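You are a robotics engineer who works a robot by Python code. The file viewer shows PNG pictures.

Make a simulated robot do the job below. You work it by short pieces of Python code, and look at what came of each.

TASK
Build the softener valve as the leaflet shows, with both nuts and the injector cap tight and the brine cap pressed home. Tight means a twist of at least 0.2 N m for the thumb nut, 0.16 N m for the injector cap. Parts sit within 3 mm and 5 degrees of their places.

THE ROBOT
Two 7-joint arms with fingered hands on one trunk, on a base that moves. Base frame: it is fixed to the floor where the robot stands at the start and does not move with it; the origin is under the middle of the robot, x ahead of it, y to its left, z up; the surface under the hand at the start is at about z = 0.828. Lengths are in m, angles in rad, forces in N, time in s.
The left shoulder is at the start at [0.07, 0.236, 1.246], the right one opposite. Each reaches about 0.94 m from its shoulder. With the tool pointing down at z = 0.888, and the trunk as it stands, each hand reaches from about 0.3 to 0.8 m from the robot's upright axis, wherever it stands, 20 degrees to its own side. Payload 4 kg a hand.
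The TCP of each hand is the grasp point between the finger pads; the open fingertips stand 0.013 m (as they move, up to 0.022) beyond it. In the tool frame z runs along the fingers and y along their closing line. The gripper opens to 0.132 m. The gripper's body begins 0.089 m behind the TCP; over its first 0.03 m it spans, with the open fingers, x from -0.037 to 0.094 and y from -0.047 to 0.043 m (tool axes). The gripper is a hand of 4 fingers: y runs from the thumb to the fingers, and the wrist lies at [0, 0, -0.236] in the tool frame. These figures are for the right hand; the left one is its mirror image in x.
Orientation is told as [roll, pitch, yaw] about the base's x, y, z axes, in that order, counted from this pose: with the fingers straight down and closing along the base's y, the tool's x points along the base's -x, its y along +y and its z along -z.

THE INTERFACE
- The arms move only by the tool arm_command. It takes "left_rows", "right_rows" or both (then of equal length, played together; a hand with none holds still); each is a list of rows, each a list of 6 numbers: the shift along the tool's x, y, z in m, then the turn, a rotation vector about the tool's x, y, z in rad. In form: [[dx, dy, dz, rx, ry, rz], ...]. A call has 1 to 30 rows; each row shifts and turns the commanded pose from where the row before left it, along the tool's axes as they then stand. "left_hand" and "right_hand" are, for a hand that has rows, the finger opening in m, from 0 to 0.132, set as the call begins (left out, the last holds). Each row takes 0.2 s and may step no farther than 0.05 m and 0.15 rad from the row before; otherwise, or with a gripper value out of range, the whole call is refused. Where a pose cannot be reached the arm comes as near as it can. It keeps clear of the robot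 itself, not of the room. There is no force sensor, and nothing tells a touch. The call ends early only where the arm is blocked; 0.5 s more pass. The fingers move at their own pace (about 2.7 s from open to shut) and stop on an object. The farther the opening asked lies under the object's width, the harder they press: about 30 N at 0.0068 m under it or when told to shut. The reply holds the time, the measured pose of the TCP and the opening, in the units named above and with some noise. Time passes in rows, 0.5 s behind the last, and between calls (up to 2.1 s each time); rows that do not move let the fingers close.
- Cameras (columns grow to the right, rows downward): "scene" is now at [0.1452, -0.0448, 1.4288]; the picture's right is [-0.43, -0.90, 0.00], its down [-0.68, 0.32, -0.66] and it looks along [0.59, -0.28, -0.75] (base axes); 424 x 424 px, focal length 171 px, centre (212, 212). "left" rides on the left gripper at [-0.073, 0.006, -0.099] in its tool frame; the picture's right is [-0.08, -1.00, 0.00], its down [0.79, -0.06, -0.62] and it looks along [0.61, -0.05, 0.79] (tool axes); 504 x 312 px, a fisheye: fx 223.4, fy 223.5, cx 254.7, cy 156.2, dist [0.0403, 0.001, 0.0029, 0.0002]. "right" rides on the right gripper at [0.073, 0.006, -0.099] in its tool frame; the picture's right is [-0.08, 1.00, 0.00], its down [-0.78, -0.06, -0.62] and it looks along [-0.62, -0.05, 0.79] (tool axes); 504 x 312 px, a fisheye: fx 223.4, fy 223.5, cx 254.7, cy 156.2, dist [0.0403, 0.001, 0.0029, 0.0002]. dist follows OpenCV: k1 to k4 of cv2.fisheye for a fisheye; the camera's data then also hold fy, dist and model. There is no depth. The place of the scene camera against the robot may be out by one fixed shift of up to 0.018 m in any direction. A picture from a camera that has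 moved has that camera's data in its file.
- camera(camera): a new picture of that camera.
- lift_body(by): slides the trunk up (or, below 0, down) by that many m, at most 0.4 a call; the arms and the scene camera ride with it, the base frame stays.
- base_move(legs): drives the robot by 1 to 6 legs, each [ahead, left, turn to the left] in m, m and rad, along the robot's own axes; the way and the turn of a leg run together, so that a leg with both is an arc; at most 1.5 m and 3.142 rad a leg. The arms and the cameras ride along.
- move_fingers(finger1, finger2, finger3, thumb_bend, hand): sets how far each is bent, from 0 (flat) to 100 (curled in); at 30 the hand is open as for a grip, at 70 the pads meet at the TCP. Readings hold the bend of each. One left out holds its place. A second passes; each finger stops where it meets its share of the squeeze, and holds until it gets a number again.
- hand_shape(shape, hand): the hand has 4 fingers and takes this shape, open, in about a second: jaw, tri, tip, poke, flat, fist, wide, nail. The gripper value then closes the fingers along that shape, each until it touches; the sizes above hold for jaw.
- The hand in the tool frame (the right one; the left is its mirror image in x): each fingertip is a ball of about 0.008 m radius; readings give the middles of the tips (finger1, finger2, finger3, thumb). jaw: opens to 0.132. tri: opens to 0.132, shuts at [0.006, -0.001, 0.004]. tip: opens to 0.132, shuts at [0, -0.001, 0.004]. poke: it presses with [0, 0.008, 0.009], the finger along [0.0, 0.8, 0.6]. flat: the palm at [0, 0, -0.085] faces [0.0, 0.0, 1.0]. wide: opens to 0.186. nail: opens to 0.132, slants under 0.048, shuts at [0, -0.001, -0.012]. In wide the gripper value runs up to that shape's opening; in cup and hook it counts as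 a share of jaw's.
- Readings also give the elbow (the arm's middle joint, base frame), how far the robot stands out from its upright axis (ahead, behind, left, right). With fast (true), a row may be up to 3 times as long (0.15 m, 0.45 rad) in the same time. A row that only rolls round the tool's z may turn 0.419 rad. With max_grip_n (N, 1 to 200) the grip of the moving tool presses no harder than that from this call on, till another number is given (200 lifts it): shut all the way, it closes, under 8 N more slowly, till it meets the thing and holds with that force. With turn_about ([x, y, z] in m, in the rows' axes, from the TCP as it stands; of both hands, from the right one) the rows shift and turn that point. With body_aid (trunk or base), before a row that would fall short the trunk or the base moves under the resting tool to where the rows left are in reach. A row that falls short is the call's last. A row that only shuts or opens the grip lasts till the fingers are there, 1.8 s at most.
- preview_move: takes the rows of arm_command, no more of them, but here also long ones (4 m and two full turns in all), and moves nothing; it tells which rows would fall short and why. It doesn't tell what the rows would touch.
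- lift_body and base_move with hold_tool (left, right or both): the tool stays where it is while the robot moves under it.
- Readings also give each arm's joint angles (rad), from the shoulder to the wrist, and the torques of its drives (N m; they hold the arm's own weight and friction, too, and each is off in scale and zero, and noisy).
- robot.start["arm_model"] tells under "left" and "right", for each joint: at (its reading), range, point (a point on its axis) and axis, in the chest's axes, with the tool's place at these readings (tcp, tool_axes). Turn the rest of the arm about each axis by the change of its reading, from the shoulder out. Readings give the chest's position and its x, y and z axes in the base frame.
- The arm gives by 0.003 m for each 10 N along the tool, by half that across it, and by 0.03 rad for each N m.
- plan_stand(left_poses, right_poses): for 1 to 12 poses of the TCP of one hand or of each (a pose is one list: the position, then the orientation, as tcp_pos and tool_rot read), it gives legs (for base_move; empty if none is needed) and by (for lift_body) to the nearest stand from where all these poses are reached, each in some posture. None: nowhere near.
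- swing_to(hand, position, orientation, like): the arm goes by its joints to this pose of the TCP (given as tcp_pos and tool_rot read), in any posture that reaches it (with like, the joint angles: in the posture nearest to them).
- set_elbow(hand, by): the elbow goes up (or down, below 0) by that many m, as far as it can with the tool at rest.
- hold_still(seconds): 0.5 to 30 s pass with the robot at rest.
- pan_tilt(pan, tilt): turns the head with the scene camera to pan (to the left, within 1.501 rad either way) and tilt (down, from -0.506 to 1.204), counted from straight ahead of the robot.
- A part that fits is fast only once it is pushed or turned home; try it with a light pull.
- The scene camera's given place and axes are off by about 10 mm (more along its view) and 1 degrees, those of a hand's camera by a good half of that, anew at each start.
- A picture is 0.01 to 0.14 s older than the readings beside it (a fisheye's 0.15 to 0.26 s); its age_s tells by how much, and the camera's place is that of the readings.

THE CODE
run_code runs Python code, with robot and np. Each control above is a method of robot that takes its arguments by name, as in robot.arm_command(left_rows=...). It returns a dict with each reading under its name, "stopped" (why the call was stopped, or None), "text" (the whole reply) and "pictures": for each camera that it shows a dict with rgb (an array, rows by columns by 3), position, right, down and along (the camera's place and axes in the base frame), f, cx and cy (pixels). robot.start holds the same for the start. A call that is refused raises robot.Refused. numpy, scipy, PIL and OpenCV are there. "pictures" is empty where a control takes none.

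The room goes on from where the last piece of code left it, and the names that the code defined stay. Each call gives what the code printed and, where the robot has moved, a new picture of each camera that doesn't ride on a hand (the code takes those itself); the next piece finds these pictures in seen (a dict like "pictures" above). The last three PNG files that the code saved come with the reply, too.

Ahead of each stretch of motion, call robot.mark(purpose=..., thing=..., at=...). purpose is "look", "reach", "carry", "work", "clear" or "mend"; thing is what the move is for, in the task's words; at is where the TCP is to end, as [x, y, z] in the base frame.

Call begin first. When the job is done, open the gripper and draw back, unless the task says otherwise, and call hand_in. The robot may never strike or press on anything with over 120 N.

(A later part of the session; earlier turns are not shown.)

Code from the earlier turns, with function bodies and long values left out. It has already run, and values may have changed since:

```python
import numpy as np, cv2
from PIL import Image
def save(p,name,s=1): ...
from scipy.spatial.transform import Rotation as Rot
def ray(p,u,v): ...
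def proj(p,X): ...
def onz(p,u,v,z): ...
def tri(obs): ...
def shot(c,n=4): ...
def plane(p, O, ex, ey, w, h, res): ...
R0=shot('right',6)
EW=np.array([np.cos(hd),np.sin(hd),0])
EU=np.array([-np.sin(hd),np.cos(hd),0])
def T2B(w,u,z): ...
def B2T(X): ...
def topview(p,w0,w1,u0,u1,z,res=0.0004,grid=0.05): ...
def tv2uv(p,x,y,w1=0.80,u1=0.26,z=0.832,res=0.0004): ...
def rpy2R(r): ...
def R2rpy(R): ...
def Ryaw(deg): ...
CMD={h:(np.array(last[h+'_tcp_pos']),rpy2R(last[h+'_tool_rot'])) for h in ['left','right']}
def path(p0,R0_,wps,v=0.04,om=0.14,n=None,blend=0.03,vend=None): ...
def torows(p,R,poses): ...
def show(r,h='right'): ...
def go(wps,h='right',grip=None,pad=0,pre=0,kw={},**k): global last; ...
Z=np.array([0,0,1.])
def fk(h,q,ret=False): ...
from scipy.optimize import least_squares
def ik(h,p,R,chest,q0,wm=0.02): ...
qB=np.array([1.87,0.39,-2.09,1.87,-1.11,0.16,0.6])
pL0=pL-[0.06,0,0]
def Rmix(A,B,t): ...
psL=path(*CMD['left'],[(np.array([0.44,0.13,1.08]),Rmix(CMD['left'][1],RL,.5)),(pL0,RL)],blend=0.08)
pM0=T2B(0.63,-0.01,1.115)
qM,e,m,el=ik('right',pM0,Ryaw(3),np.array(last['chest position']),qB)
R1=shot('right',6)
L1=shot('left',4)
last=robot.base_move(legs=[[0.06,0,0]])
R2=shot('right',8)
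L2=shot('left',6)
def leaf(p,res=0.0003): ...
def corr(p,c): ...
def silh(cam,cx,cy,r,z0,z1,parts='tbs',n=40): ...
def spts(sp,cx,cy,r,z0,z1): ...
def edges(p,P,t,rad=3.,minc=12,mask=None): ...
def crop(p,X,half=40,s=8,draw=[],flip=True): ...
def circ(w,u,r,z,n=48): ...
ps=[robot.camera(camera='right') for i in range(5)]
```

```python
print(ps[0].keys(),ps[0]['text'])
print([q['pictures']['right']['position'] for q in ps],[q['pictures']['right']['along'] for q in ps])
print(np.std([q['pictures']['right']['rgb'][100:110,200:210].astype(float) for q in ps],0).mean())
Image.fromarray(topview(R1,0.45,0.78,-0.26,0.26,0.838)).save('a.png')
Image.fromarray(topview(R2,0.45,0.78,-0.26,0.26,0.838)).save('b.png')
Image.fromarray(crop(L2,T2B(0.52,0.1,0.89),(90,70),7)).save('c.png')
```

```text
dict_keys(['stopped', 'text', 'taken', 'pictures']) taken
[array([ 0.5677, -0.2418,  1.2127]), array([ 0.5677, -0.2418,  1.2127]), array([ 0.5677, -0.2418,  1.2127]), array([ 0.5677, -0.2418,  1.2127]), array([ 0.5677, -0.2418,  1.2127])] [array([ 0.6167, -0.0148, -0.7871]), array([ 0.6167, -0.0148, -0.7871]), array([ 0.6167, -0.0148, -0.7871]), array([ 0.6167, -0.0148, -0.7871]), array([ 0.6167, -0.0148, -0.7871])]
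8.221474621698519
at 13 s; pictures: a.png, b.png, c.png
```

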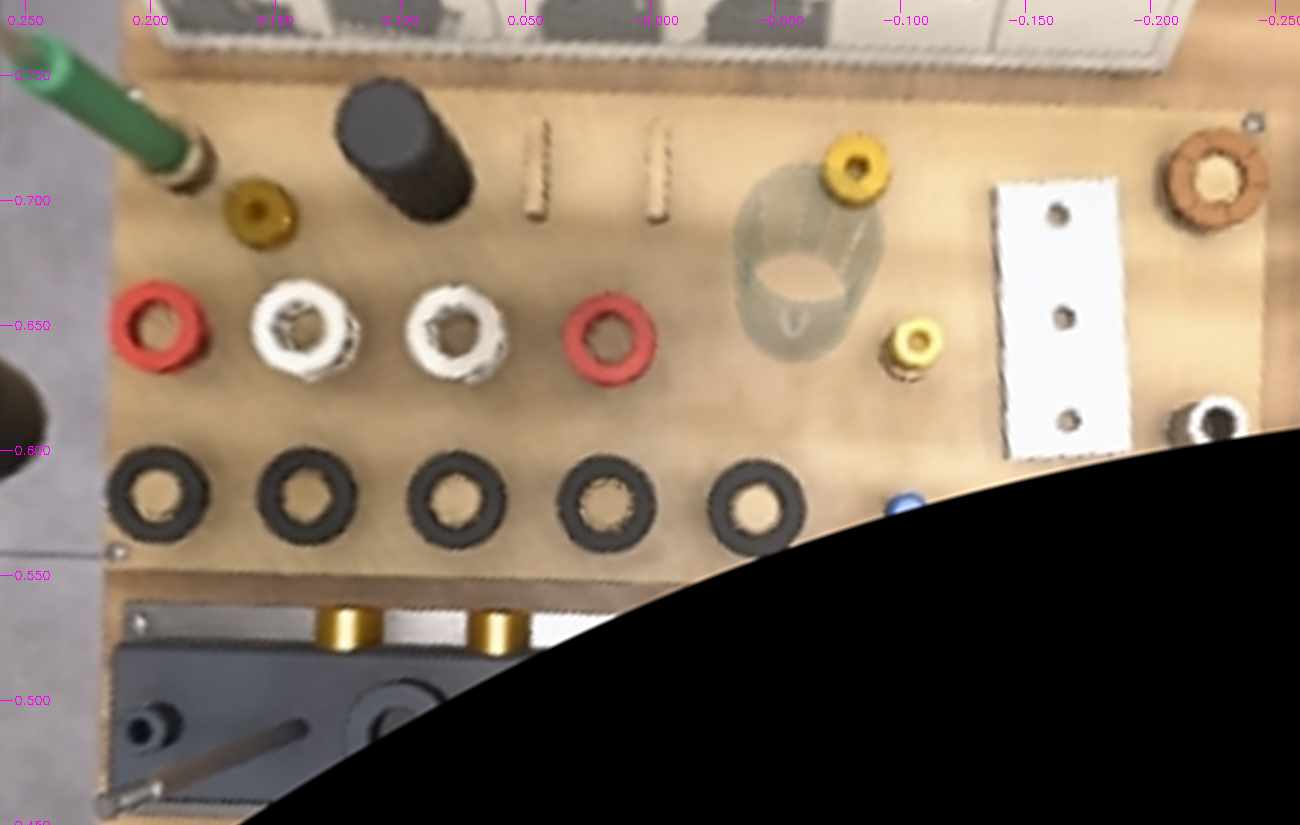

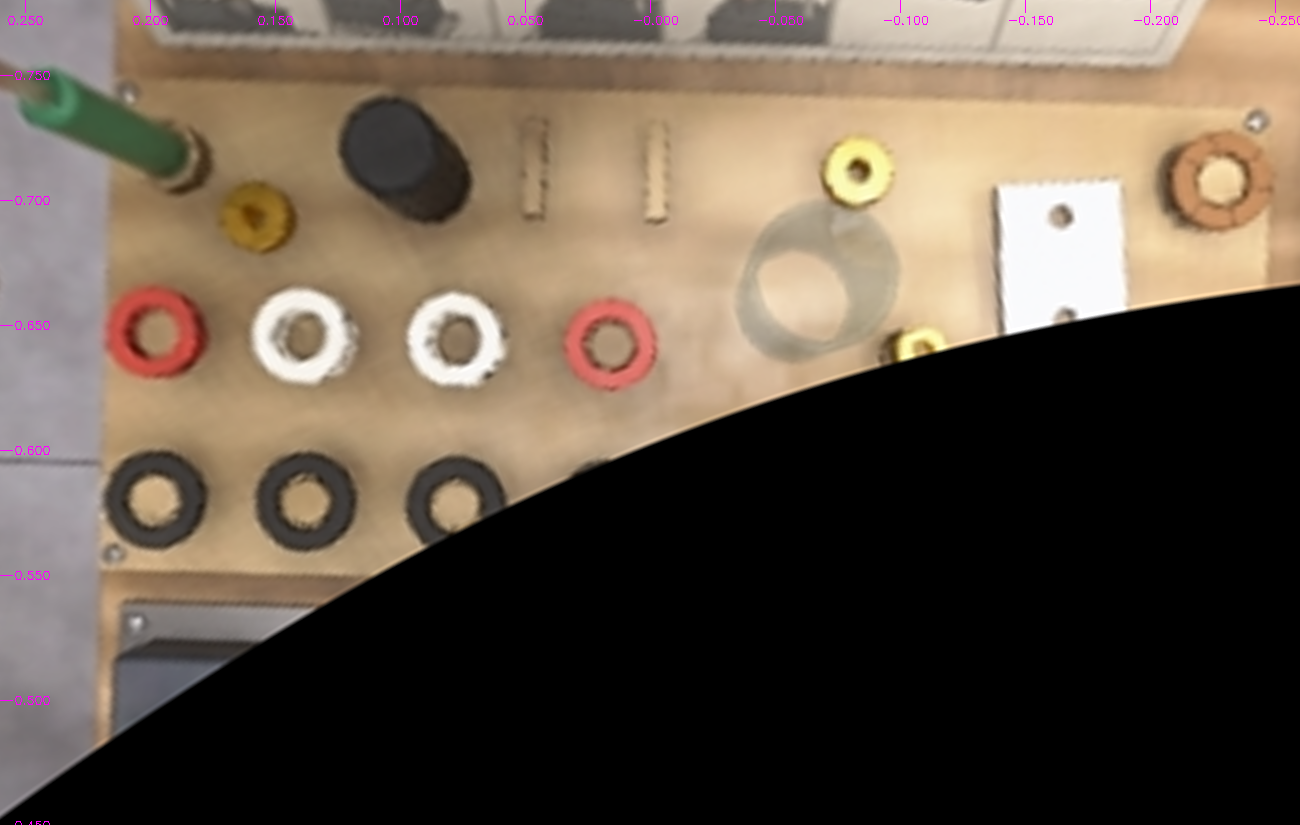

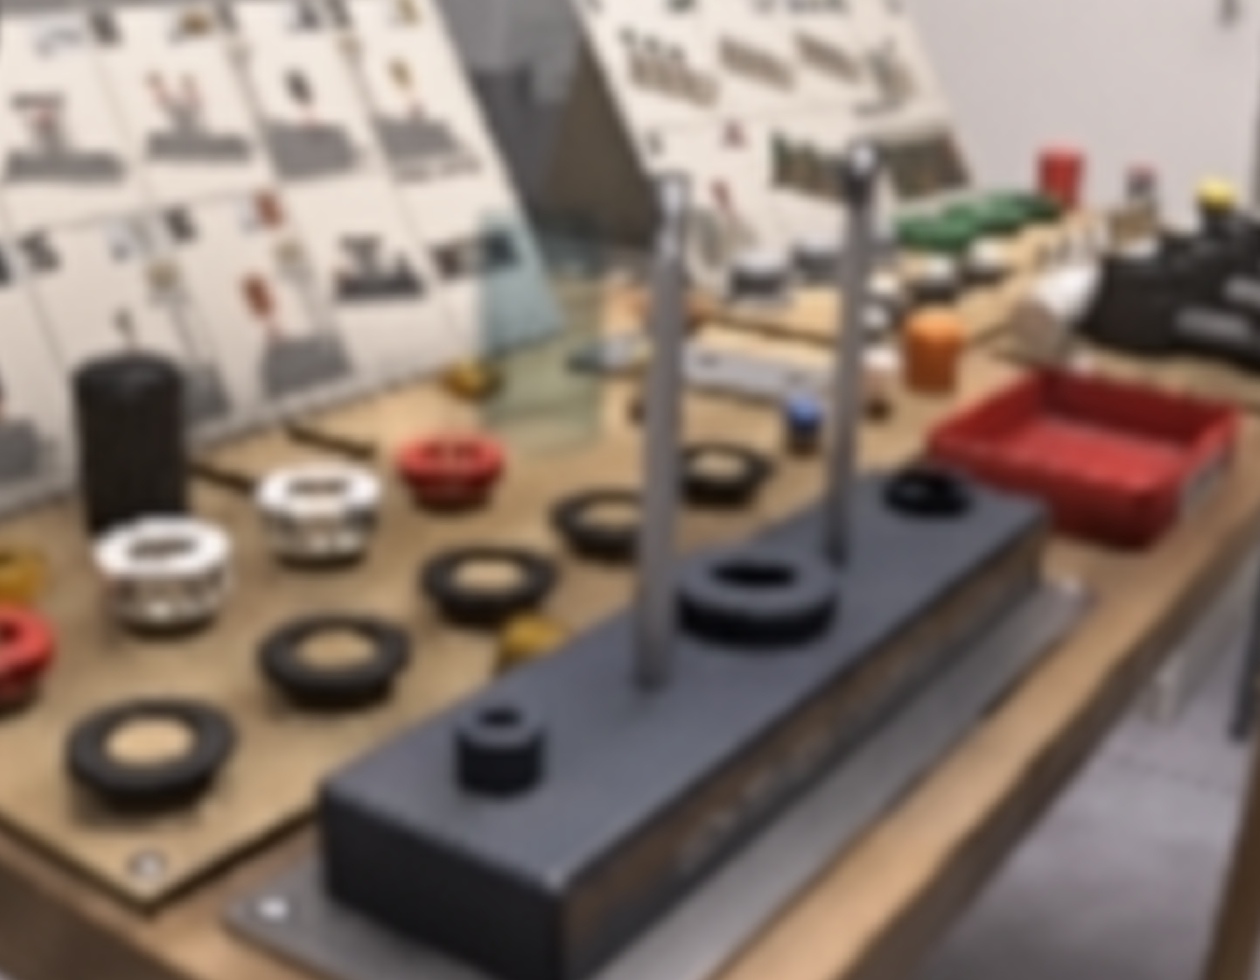

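```python
pH=T2B(0.715,0.185,0.99)
robot.mark(purpose='reach',thing='piston',at=[float(x) for x in T2B(0.715,0.187,0.91)])
last=robot.hand_shape(shape='tip',hand='right');print(last['right_fingertips'],last['right_bend'])
go([(T2B(0.705,0.13,1.05),Ryaw(42)),(pH,Ryaw(60))],grip=0.045,blend=0.06)
print(last['right_fingertips'],last['right_bend'],last['right_joint angles'])
R3=shot('right',8);L3=shot('left',4)
save(R3,'a.png',2.5);save(L3,'b.png',2.5)
```

```text
[[0.0237, 0.1014, -0.0111], [-0.0003, 0.0738, 0.0047], [-0.0233, 0.1012, -0.0107], [0.0006, -0.0761, 0.0039]] [3.0, 30.0, 3.0, 27.0]
t 16.5 right T [0.7134 0.1852 0.9907] rpy [ 0.1 -0.2 60. ] cmd-meas mm [ 1.6 -0.2 -0.7] grip 0.0448 stop None
[[0.0237, 0.1014, -0.0111], [-0.0002, 0.0305, 0.0049], [-0.0233, 0.1012, -0.0107], [0.0003, -0.0324, 0.0042]] [2.0, 57.0, 2.0, 57.0] [1.967, 0.03, -2.327, 1.012, -1.117, 0.716, -0.049]
at 17 s; pictures: scene, a.png, b.png
```

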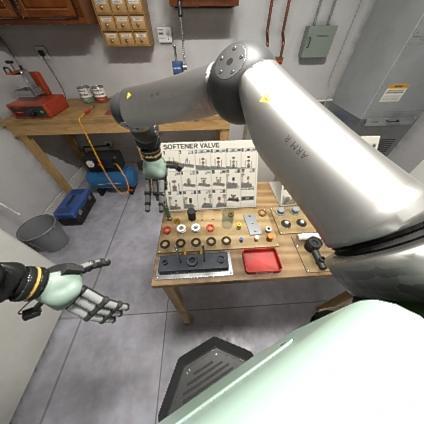

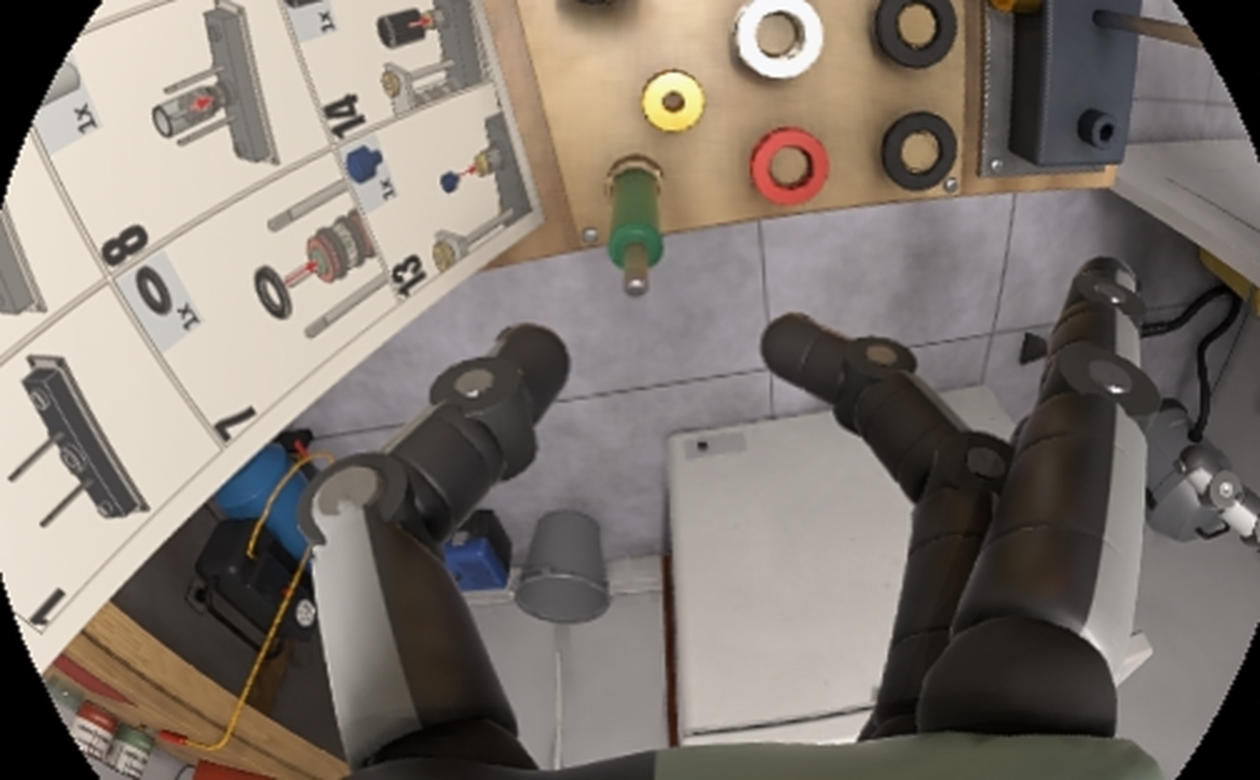

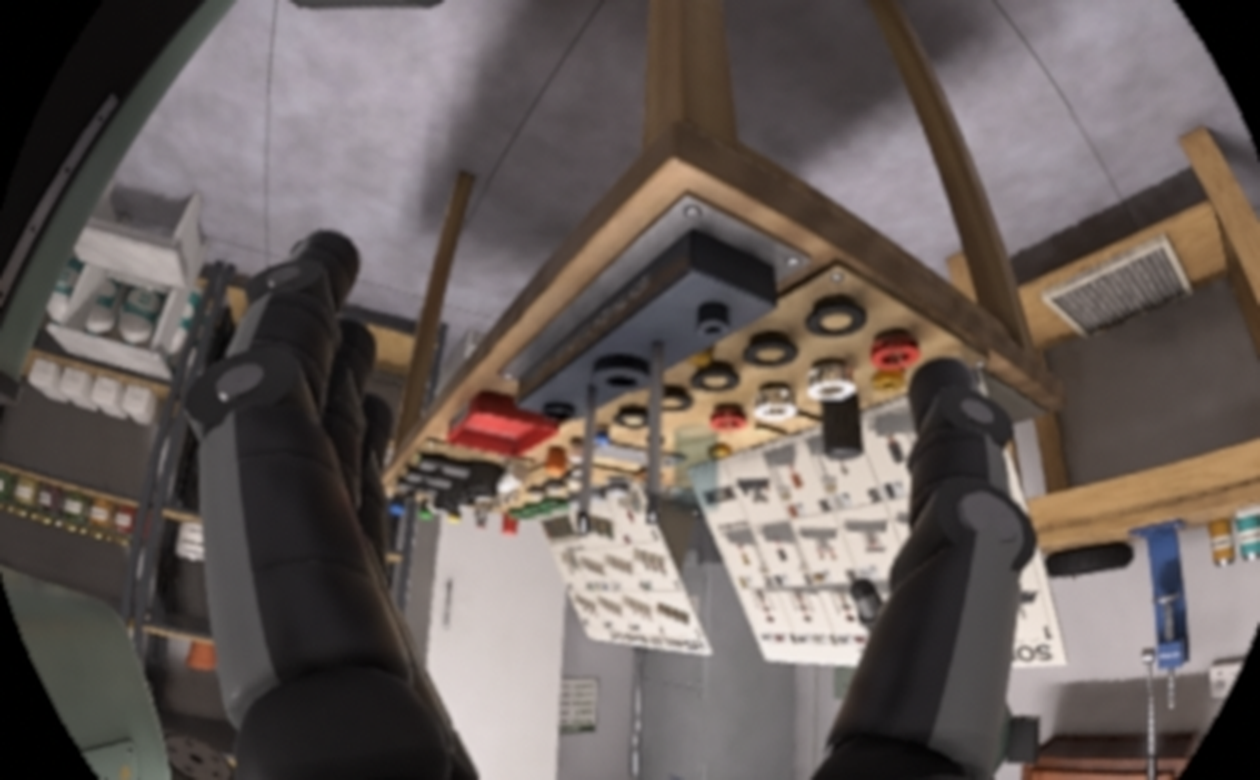

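```python
PT={'R3':dict(nutL=(674,101),red1=(790,167),white1=(779,36),seal1=(919,151),seal2=(916,26),sFL=(590,236),sNL=(951,185),stem=(636,285),brine=(1102,131),sP=(996,165)),
'R2':dict(nutL=(825,213),red1=(901,182),white1=(835,145),seal1=(944,101),seal2=(876,58),sFL=(847,294),sNL=(976,87),stem=(897,326),sP=(985,48),red2=(669,67),white2=(756,105),nutR=(490,118),brown=(300,64),H1=(384,62),sFR=(279,94)),
'R1':dict(nutL=(811,285),red1=(884,256),white1=(821,226),seal1=(927,181),seal2=(863,143),seal3=(790,104),seal4=(707,66),seal5=(618,30),sNL=(960,164),stem=(873,402),sP=(969,127),brine=(996,73),red2=(667,156),white2=(748,192),nutR=(501,200),brown=(317,145),H1=(398,146),H2=(406,89),H3=(417,28),sFR=(297,170)),
'R0':dict(seal1=(1085,236),seal2=(1043,209),seal3=(996,178),seal4=(941,144),seal5=(876,108),red2=(902,220),nutR=(752,254),brown=(568,194),H1=(656,201),H2=(672,147),H3=(689,90),sFR=(534,216),brine=(1149,155),sP=(1114,187))}
PIC=dict(R0=R0,R1=R1,R2=R2,R3=R3)
px=lambda xy,s=2.5:(np.array(xy)+.5)/s-.5
names=sorted({k for v in PT.values() for k in v})
X0=np.array([tri([(PIC[p],*px(v[n])) for p,v in PT.items() if n in v])[0] for n in names])
def f(x):
    c=x[:6];X=x[6:6+3*len(names)].reshape(-1,3);e=x[6+3*len(names):].reshape(-1,6);r=[c[:3]/0.005,c[3:]/0.009]
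    for i,(p,v) in enumerate(PT.items()):
        q=corr(PIC[p],c+e[i]);r+=[e[i,:3]/0.0004,e[i,3:]/0.002]
        for n,xy in v.items(): r.append((proj(q,X[names.index(n)])-px(xy))/0.4)
    return np.concatenate(r)
s=least_squares(f,np.r_[np.zeros(6),X0.ravel(),np.zeros(24)],loss='soft_l1',x_scale=1e-3)
CR=s.x[:6].copy();print(CR*1000,np.sqrt(np.diag(np.linalg.inv(s.jac.T@s.jac)))[:6]*1000,np.sqrt(np.mean(s.fun**2)))
XP={n:B2T(x) for n,x in zip(names,s.x[6:6+3*len(names)].reshape(-1,3))}
for n in names: print(n,XP[n].round(4))
def toolpose(p):
    pass
def sph(p,X,r,n=60):
    d=X-p['position'];D=np.linalg.norm(d);d/=D;a=np.cross(d,[0,0,1.]);a/=np.linalg.norm(a);b=np.cross(d,a)
    t=np.linspace(0,2*np.pi,n,endpoint=False)[:,None]
    return X-d*r*r/D+r*np.sqrt(1-r*r/D/D)*(np.cos(t)*a+np.sin(t)*b),(-np.sin(t)*a+np.cos(t)*b)
R3['tcp']=np.array(last['right_tcp_pos']);R3['R']=rpy2R(last['right_tool_rot']);R3['tips']=np.array(last['right_fingertips'])
dr=[]
for q,col in[(R3,(255,0,0)),(corr(R3,CR),(0,255,0))]:
    for t in R3['tips']: dr.append((proj(q,sph(q,R3['tcp']+R3['R']@t,0.008)[0]),col))
Image.fromarray(crop(R3,(330,130),(140,60),5,dr,flip=False)).save('a.png')
```

```text
[-6.53123967  0.45507883  0.46018028 -1.70304526  3.18285175 -6.69197591] [2.8266359  3.52443687 4.1593782  5.33355303 6.1178195  5.79906353] 0.5228974372143836
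H1 [ 0.6999 -0.1708  0.8338]
H2 [ 0.6589 -0.1731  0.8332]
H3 [ 0.617  -0.1755  0.8326]
brine [0.4938 0.1798 0.8614]
brown [ 0.7132 -0.2327  0.8373]
nutL [0.6969 0.1534 0.8332]
nutR [ 0.717  -0.0882  0.8345]
red1 [0.65   0.1916 0.8384]
red2 [0.6466 0.0101 0.8383]
sFL [0.7512 0.2134 0.8218]
sFR [ 0.741  -0.2532  0.827 ]
sNL [0.5595 0.2161 0.8236]
sP [0.5306 0.2081 0.821 ]
seal1 [0.5833 0.1927 0.8336]
seal2 [0.5826 0.1327 0.8328]
seal3 [0.5819 0.0722 0.8332]
seal4 [0.5809 0.011  0.8354]
seal5 [ 0.5798 -0.0496  0.8362]
stem [0.7216 0.1908 0.9316]
white1 [0.6488 0.1314 0.8421]
white2 [0.6471 0.0696 0.8457]
at 17 s; pictures: a.png
```

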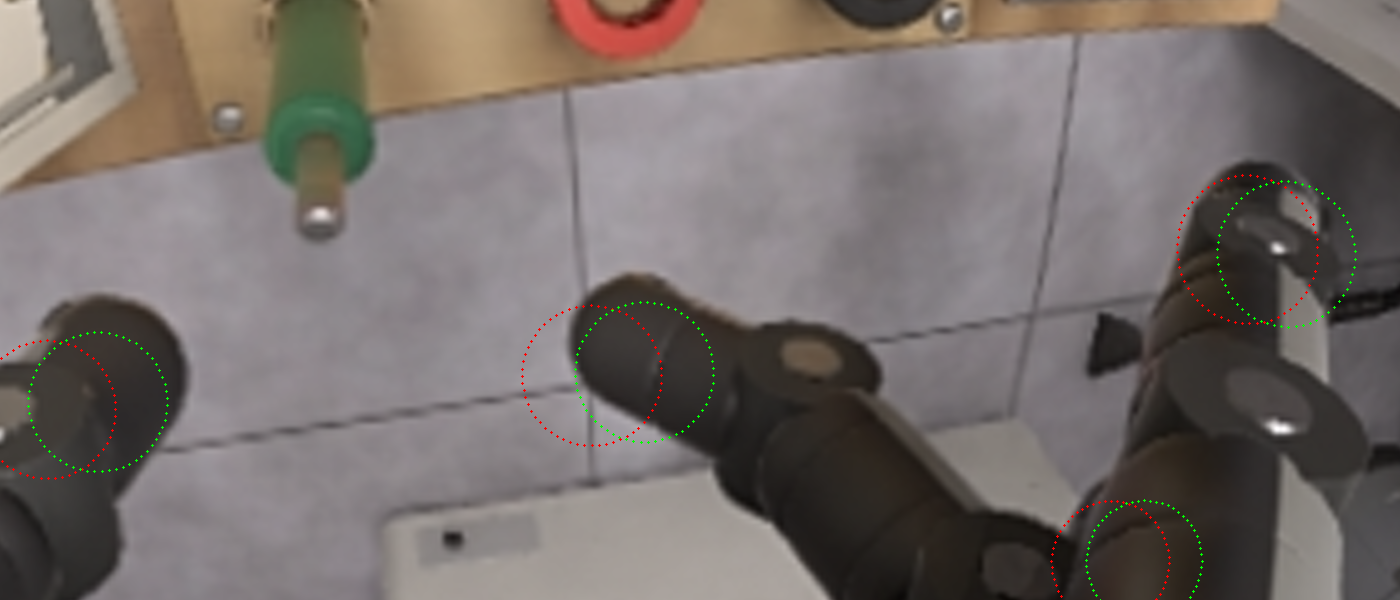

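```python
R2['tcp']=np.array([0.6421,-0.2436,1.1138]);R2['R']=rpy2R([0,0,0.055]);R2['tips']=np.array([[0.0228,0.0743,0.0055],[-0.0003,0.0738,0.0047],[-0.0233,0.074,0.005],[-0.0002,-0.0745,0.0038]])
ims=[]
for p in (R3,R2):
    g=p['rgb'].astype(float);g=(255*(g/255)**0.6).astype(np.uint8);q=dict(p,rgb=g)
    row=[]
    for t in p['tips']:
        row.append(crop(q,proj(corr(p,CR),p['tcp']+p['R']@t),28,6,flip=False));print(proj(corr(p,CR),p['tcp']+p['R']@t)-28)
    ims.append(np.hstack(row))
Image.fromarray(np.vstack(ims)).save('a.png')
Image.fromarray(crop(R3,(300,50),(100,75),7,flip=False)).save('b.png')
```

```text
[419.10200733  92.79054466]
[290.80909718 116.39685632]
[390.72627009 154.10522483]
[181.5331819  122.36159419]
[365.5789945   78.32261815]
[356.16112454 112.59541313]
[347.14663852 140.34543258]
[117.69904905 126.09825764]
at 17 s; pictures: a.png, b.png
```

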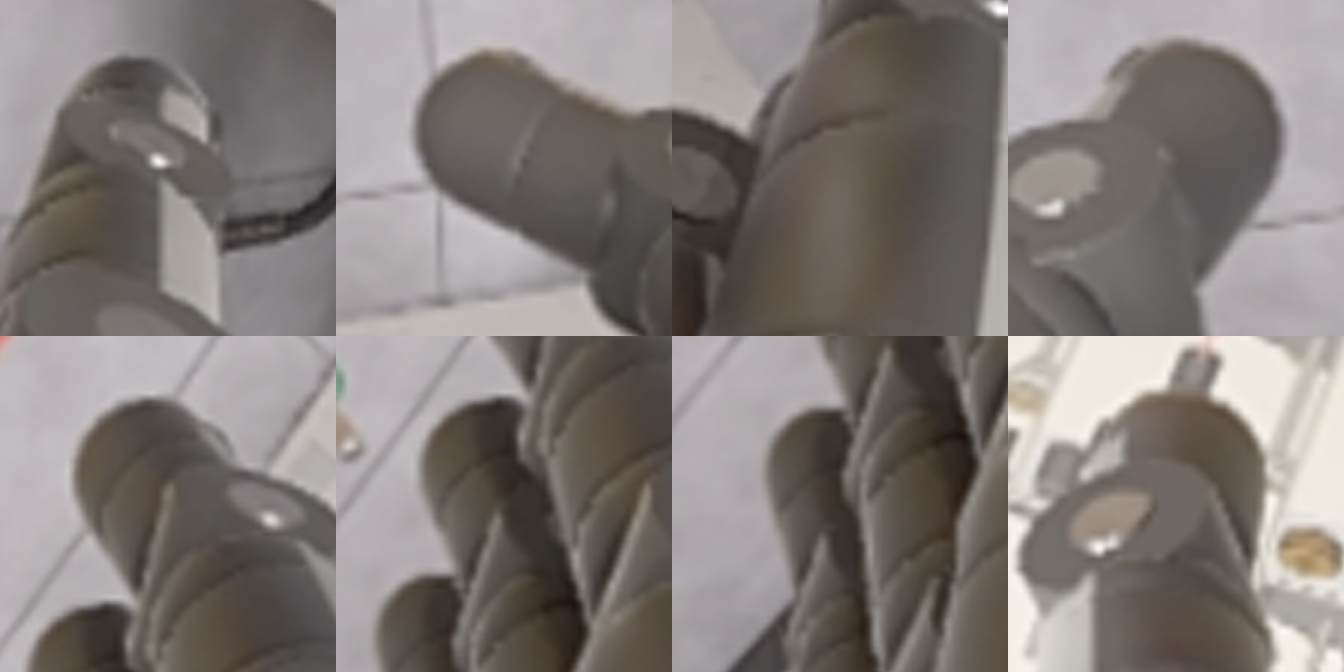

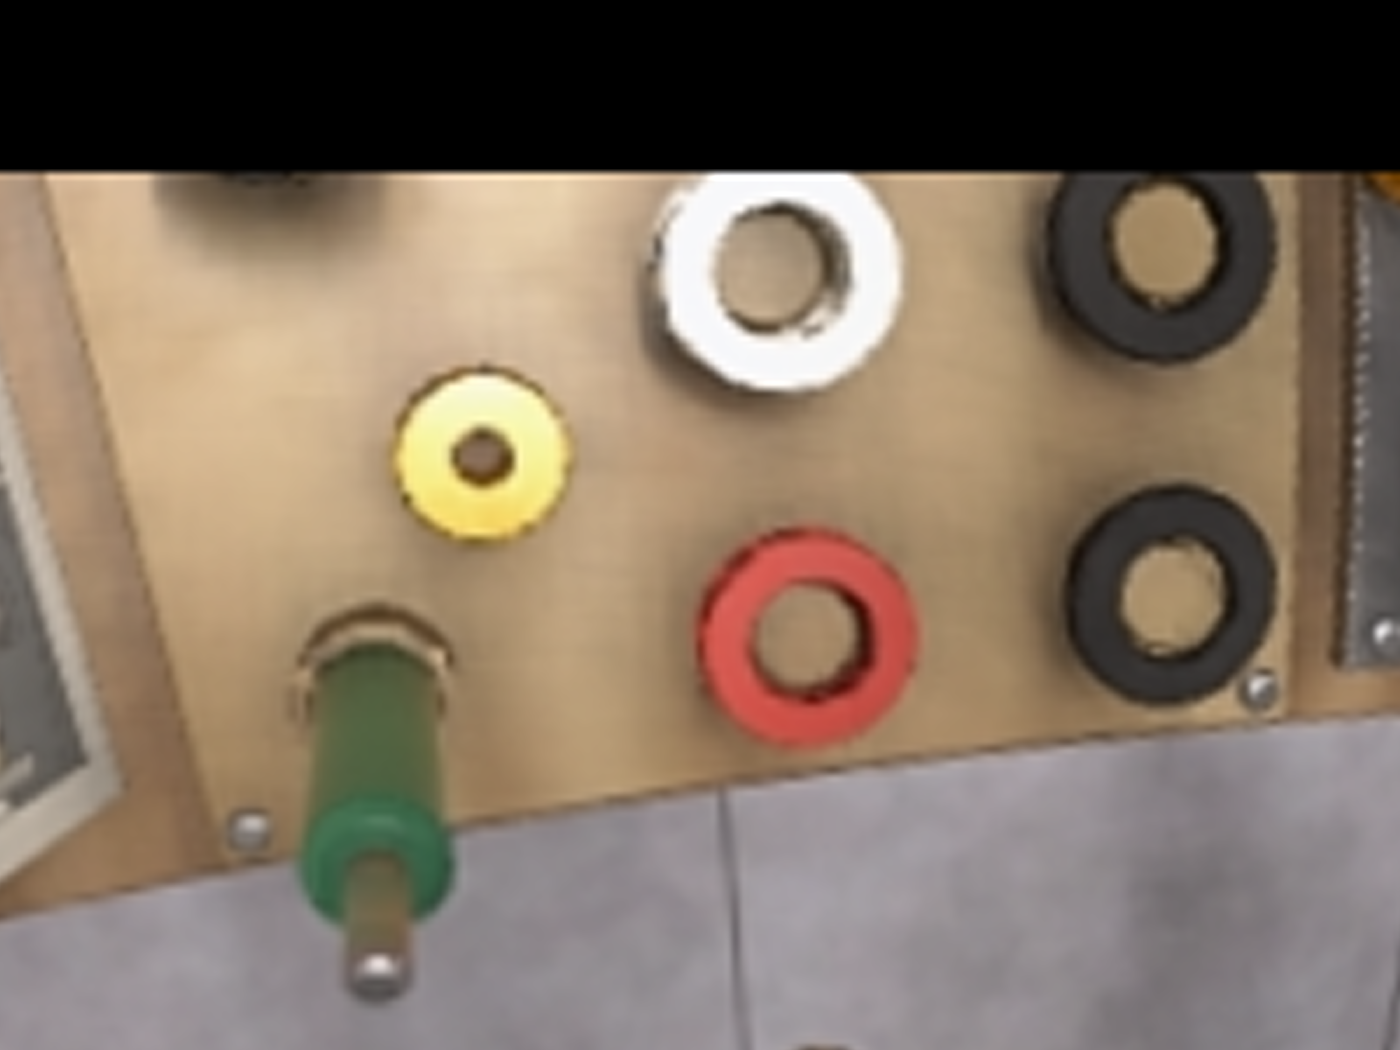

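```python
TIPS=[(R3,0,(441.6,114.1)),(R3,1,(316.5,137.1)),(R3,3,(211.5,144.4)),(R2,0,(390.6,101.0)),(R2,1,(381.5,133.9)),(R2,2,(373.1,162.3)),(R2,3,(147.4,148.9))]
def f(x):
    c=x[:6];X=x[6:6+3*len(names)].reshape(-1,3);e=x[6+3*len(names):].reshape(-1,6);r=[c[:3]/0.005,c[3:]/0.009]
    for i,(p,v) in enumerate(PT.items()):
        q=corr(PIC[p],c+e[i]);r+=[e[i,:3]/0.0004,e[i,3:]/0.002]
        for n,xy in v.items(): r.append((proj(q,X[names.index(n)])-px(xy))/0.4)
    for p,i,uv in TIPS: r.append((proj(corr(p,c),p['tcp']+p['R']@p['tips'][i])-uv)/1.0)
    zz=X[[names.index('seal%d'%i) for i in range(1,6)],2];r.append((zz-zz.mean())/0.0003)
    zz=X[[names.index(i) for i in ['sFL','sFR','sNL']],2];r.append((zz-zz.mean())/0.0003)
    return np.concatenate(r)
s=least_squares(f,s.x,loss='soft_l1',x_scale=1e-3)
CR=s.x[:6].copy();print(CR*1000,np.sqrt(np.diag(np.linalg.inv(s.jac.T@s.jac)))[:6]*1000,np.sqrt(np.mean(s.fun**2)))
XP={n:B2T(x) for n,x in zip(names,s.x[6:6+3*len(names)].reshape(-1,3))}
for n in names: print(n,XP[n].round(4))
print(s.fun[-22:].round(1))
EE=dict(zip(PT,s.x[6+3*len(names):].reshape(-1,6)));print({k:(v*1000).round(1) for k,v in EE.items()})
```

```text
[-7.06271562  4.50717636 -2.69487687 -0.06173527  6.4519188  -3.58949535] [0.61892328 0.55049632 0.70105943 4.0027506  3.23567526 2.87023492] 0.5329428190712566
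H1 [ 0.7002 -0.1696  0.8377]
H2 [ 0.6592 -0.1719  0.8372]
H3 [ 0.6173 -0.1742  0.8367]
brine [0.4943 0.1807 0.8681]
brown [ 0.7135 -0.2316  0.8409]
nutL [0.6966 0.154  0.8402]
nutR [ 0.7173 -0.0869  0.8389]
red1 [0.65   0.192  0.8454]
red2 [0.6468 0.0114 0.8436]
sFL [0.7501 0.2128 0.8306]
sFR [ 0.7413 -0.252   0.8306]
sNL [0.5598 0.2167 0.8306]
sP [0.531  0.2087 0.8282]
seal1 [0.5835 0.1935 0.8402]
seal2 [0.5829 0.1334 0.8401]
seal3 [0.5821 0.0729 0.8401]
seal4 [0.5812 0.0125 0.8402]
seal5 [ 0.58   -0.0481  0.8402]
stem [0.7216 0.1909 0.9381]
white1 [0.6488 0.1322 0.8488]
white2 [0.6472 0.0707 0.8516]
[ 0.8  0.1  0.8  0.9 -0.7 -0.3 -0.7 -0.4 -0.3  0.6 -0.2 -0.1  0.6 -0.5
  0.1 -0.1 -0.   0.   0.1  0.  -0.   0. ]
{'R3': array([-0. ,  0.1, -0.1, -0.2, -0.6,  0.6]), 'R2': array([-0.1, -0.1,  0.9, -1. , -0.5, -0.2]), 'R1': array([ 0.1, -0. , -0.4,  1.1,  0.4, -1.9]), 'R0': array([ 0. , -0. , -0. ,  0.2,  0.8,  0.3])}
at 17 s; pictures: none, as the robot has not moved
```

```python
def fitcyl(pics,x0,parts='tbs',free=(0,1,2,3,4),rad=(3,2,1.5),sig=None,masks=None,minc=12,sel=None,v=True):
    x=np.array(x0,float);free=list(free);x00=x.copy()
    sig=np.array(sig if sig is not None else [.01]*5)
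    for rd in rad:
        ob=[]
        for i,p in enumerate(pics):
            sp=silh(p['position'],*x,parts=parts[i] if isinstance(parts,list) else parts)
            if sel is not None: sp=sp[sel(sp,p)]
            e,nn,ok=edges(p,*spts(sp,*x),rad=rd,minc=minc,mask=None if masks is None else masks[i]);ob.append((p,sp[ok],e[ok],nn[ok]))
        def f(y):
            z=x.copy();z[free]=y
            return np.concatenate([((proj(p,spts(sp,*z)[0])-e)*nn).sum(1) for p,sp,e,nn in ob]+[0.3*((z-x00)/sig)[free]])
        s=least_squares(f,x[free],loss='cauchy',f_scale=.3,x_scale=1e-3);x[free]=s.x
    if v:print(x.round(4),'med res',np.median(np.abs(s.fun)).round(2),'n',len(s.fun))
    return x,ob
def vis(ob,x,half=30,s=7):
    return np.hstack([crop(p,T2B(x[0],x[1],(x[3]+x[4])/2),half,s,[(e,(0,255,255)),(spts(sp,*x)[0],(255,0,255))]) for p,sp,e,nn in ob])
Q={k:corr(PIC[k],CR+EE[k]) for k in PIC}
out=[]
x,ob=fitcyl([Q['R3'],Q['R2'],Q['R1']],[*XP['seal1'][:2],.0195,.836,.841],'tb');out.append(vis(ob,x))
x,ob=fitcyl([Q['R3'],Q['R2'],Q['R1']],[*XP['seal1'][:2],.0105,.836,.841],'T');
x,ob=fitcyl([Q['R3'],Q['R2'],Q['R1']],[*XP['red1'][:2],.018,.836,.846],'tb');out.append(vis(ob,x))
x,ob=fitcyl([Q['R3'],Q['R2'],Q['R1']],[*XP['red1'][:2],.0105,.836,.846],'T');
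x,ob=fitcyl([Q['R3'],Q['R2'],Q['R1']],[*XP['nutL'][:2],.014,.831,.841],'tb');
x,ob=fitcyl([Q['R3'],Q['R2'],Q['R1']],[.7216,.191,.009,.84,.912],'ts');out.append(vis(ob,x));xp=x
x,ob=fitcyl([Q['R3'],Q['R2'],Q['R1']],[.7216,.191,.003,.92,.938],'ts',rad=(2,1.5));
Image.fromarray(np.vstack(out)).save('a.png')
```

```text
[0.5836 0.1935 0.0197 0.839  0.8425] med res 0.07 n 125
[0.5834 0.1937 0.0098 0.836  0.8412] med res 0.22 n 125
[0.6502 0.1916 0.0179 0.8402 0.8476] med res 0.17 n 125
[0.6504 0.1915 0.0107 0.836  0.848 ] med res 0.22 n 125
[0.6973 0.1536 0.0124 0.8325 0.8458] med res 0.21 n 125
[0.7219 0.1905 0.0094 0.8401 0.9107] med res 0.19 n 153
[0.7222 0.1927 0.004  0.9201 0.9348] med res 0.2 n 81
at 17 s; pictures: a.png
```

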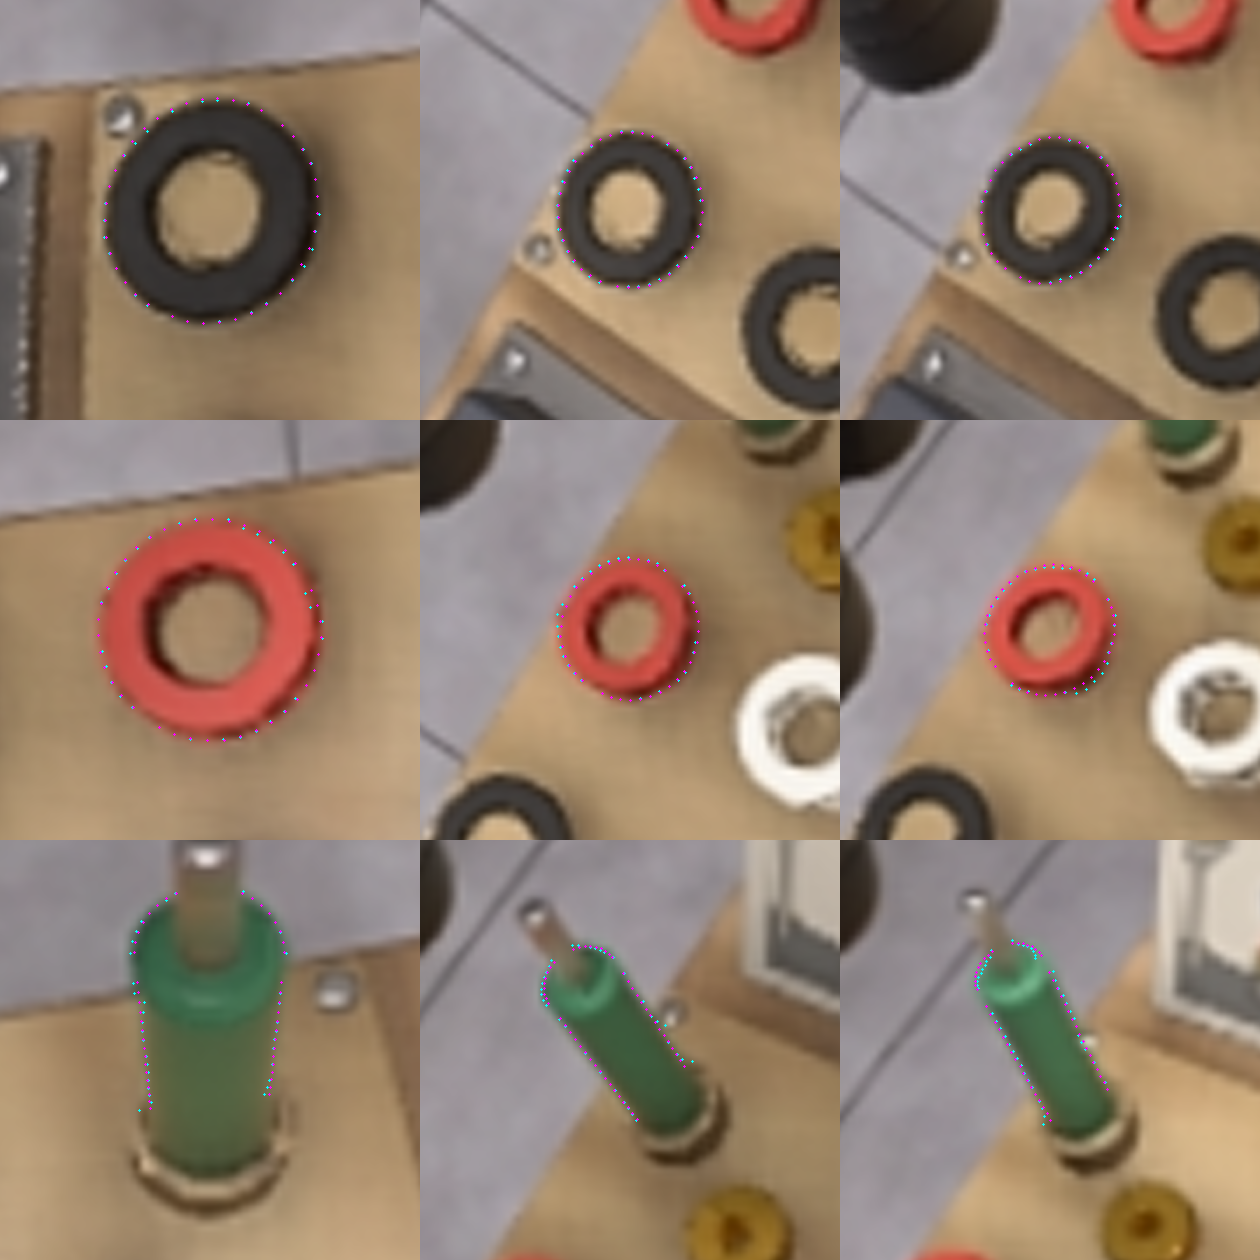

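```python
def meas(h='right'): return np.array(last[h+'_tcp_pos']),rpy2R(last[h+'_tool_rot'])
def bias(): return CMD['right'][0]-meas()[0]
def rshot(n=8):
    p=corr(shot('right',n),CR);p['tcp'],p['R']=meas();p['tips']=np.array(last['right_fingertips']);p['grip']=last['right_grip_width'];return p
def grip(w,f=None,n=1):
    global last
    kw={} if f is None else dict(max_grip_n=f)
    last=robot.arm_command(right_rows=[[0.]*6]*n,right_hand=w,**kw);show(last);print(last['right_fingertips'][1],last['right_fingertips'][3]);return last
def mark(pu,th,p): robot.mark(purpose=pu,thing=th,at=[round(float(x),4) for x in p])
tg=T2B(0.722,0.191,0.905)
mark('reach','piston',tg)
b=bias();go([(T2B(0.722,0.191,0.95)+b,Ryaw(60)),(tg+b,Ryaw(60))],v=0.025)
R4=rshot()
x,ob=fitcyl([R4],[.7219,.1908,.0092,.84,.912],'ts',free=(0,1,2,4),sig=[.003,.003,.001,.01,.001])
save(R4,'a.png',2.5)
Image.fromarray(vis(ob,x,60,7)).save('b.png')
```

```text
t 18.2 right T [0.7228 0.1913 0.9044] rpy [ 0.1 -0.2 60. ] cmd-meas mm [ 0.7 -0.5 -0.1] grip 0.0448 stop None
[0.7223 0.1901 0.0095 0.84   0.912 ] med res 0.23 n 49
at 18 s; pictures: scene, a.png, b.png
```

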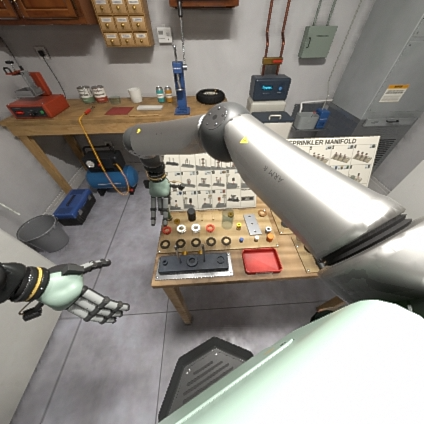

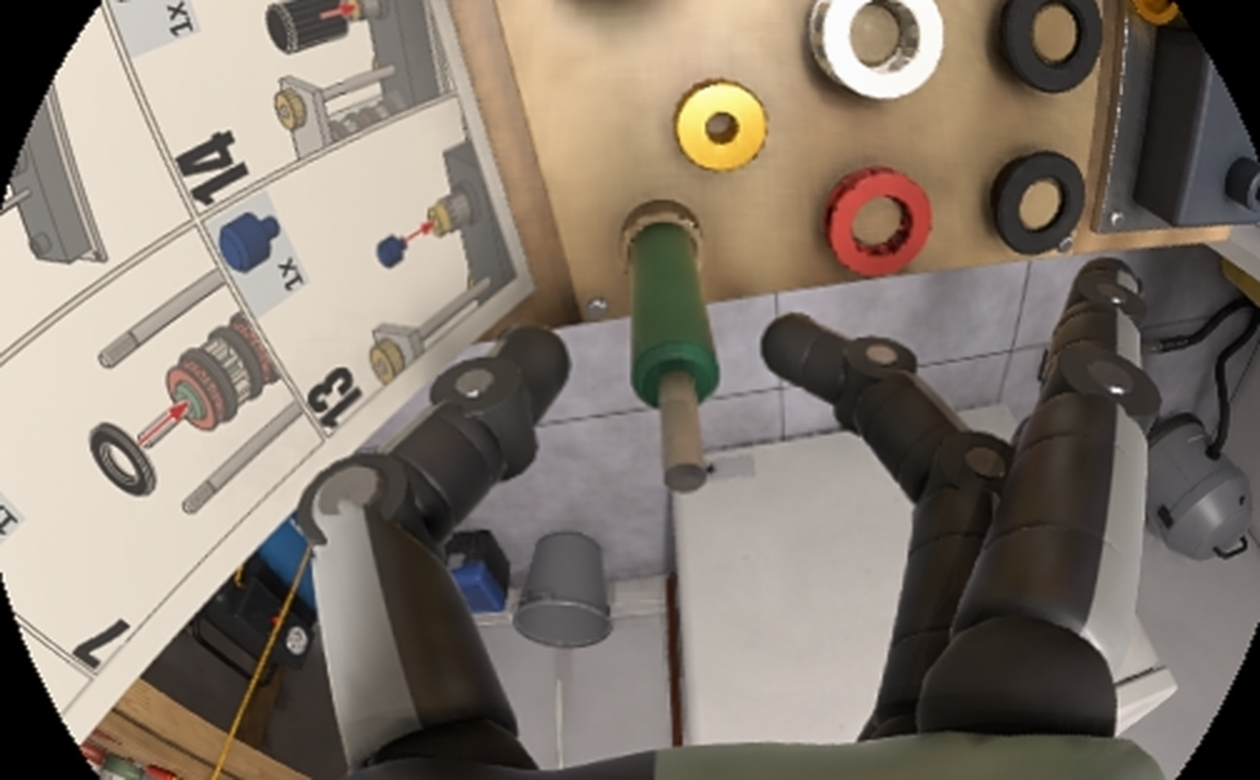

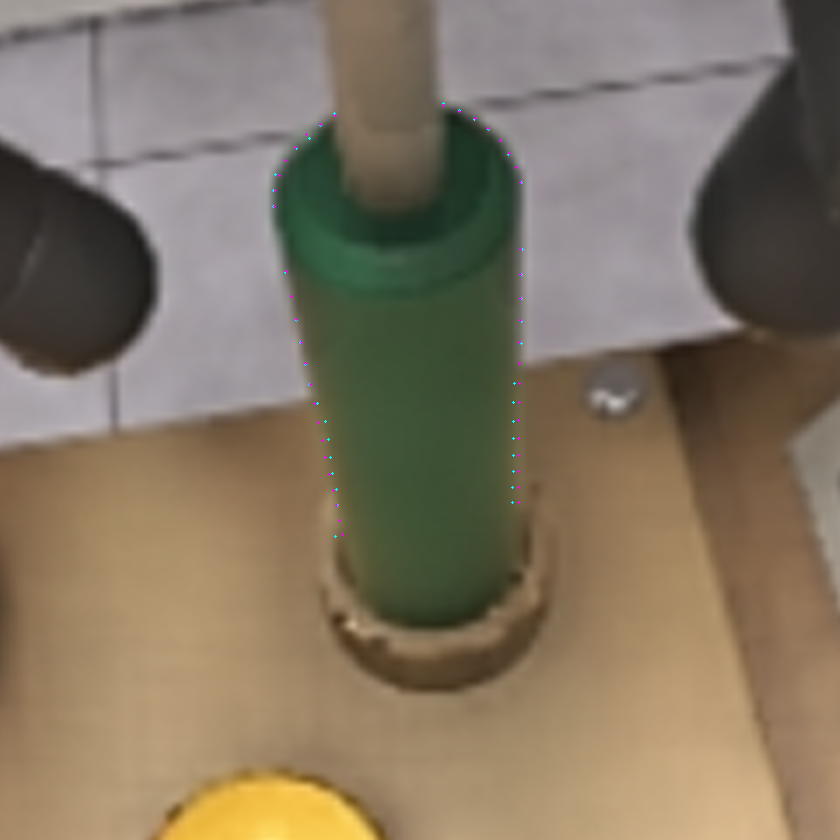

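```python
p,R=CMD['right']
go([(p+T2B(-0.0006,-0.001,0),R)],n=1,pad=5,grip=0.0,kw=dict(max_grip_n=15))
print(last['right_fingertips'])
R5=rshot()
save(R5,'a.png',2.5)
```

```text
t 19.9 right T [0.723  0.1907 0.9053] rpy [ 0.1 -0.2 60. ] cmd-meas mm [-0.  -0.9 -1. ] grip 0.0151 stop None
[[0.023, 0.0969, -0.0073], [0.0, 0.0161, 0.0049], [-0.0231, 0.0968, -0.0063], [0.0, -0.0162, 0.004]]
at 20 s; pictures: scene, a.png
```

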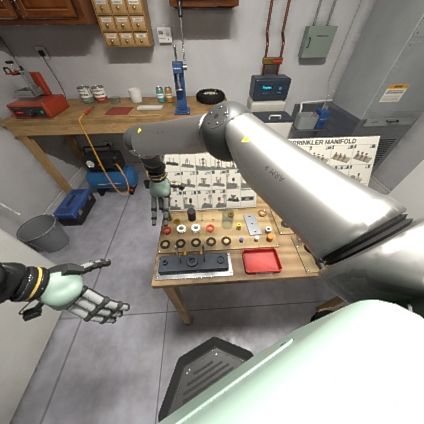

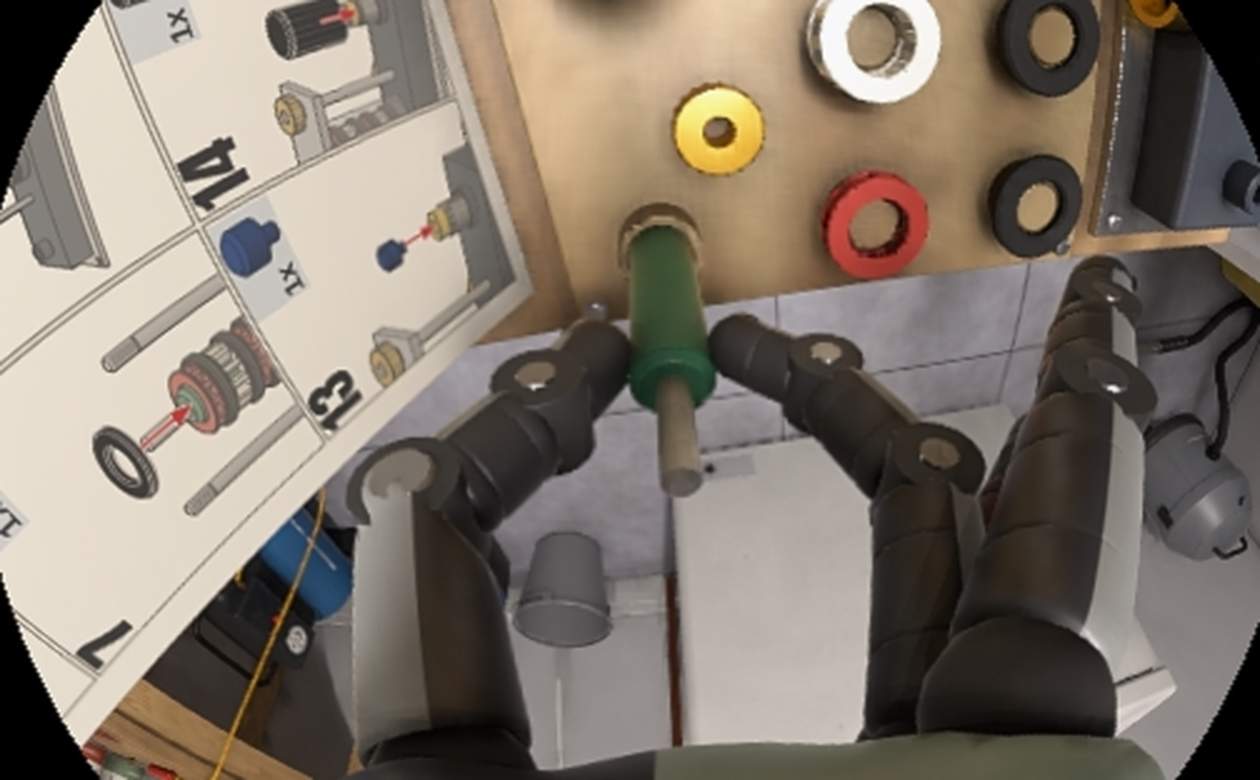

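```python
def tvp(p,x,y,w1,u1,z,res=0.0004): return proj(p,T2B(w1-y*res,u1-x*res,z))
o=[(Q['R0'],*tv2uv(R0,270,777)),(Q['R1'],*tvp(R1,301,729,0.78,0.26,0.838))]
X,e=tri(o);print('rodL base',B2T(X),e)
o=[(Q['R0'],*px((1203,163))),(Q['R1'],*px((1026,48)))]
X,e=tri(o);print('rodL top',B2T(X),e)
for z in (0.857,):
    print('rodR base',B2T(onz(Q['R0'],*tv2uv(R0,492,784),z)),'rodL',B2T(onz(Q['R0'],*tv2uv(R0,270,777),z)))
print('boss',B2T(onz(Q['R0'],*tv2uv(R0,359,786),0.868)),'inj',B2T(onz(Q['R0'],*tv2uv(R0,640,789),0.862)))
```

```text
rodL base [0.49444788 0.12554562 0.86058709] [array([ 0.2, -0.3]), array([-0.2,  0.4])]
rodL top [0.49268481 0.13245253 0.9575089 ] [array([ 0.2, -0.2]), array([-0.2,  0.3])]
rodR base [0.49230894 0.04409564 0.857     ] rodL [0.49430777 0.12887722 0.857     ]
boss [0.49378827 0.08541049 0.868     ] inj [ 0.49205573 -0.01520138  0.862     ]
at 20 s; pictures: none, as the robot has not moved
```

```python
mark('carry','piston',T2B(0.4935,0.086,0.931))
p,R=CMD['right'];b=bias()
go([(p+[0,0,0.02],R),(p+[0,0,0.08],R),(T2B(0.60,0.11,0.995),Ryaw(49)),(T2B(0.4935,0.086,0.995),Ryaw(45)),(T2B(0.4935,0.086,0.96),Ryaw(45))],v=0.03,blend=0.035)
R6=rshot();L6=shot('left',8)
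save(R6,'a.png',2.5)
Image.fromarray(crop(L6,T2B(0.5,0.1,0.91),(70,70),7)).save('b.png')
```

```text
t 23.8 right T [0.4932 0.0862 0.9618] rpy [ 0.2  0.  45.1] cmd-meas mm [ 0.3 -0.2 -1.8] grip 0.015 stop None
at 24 s; pictures: scene, a.png, b.png
```

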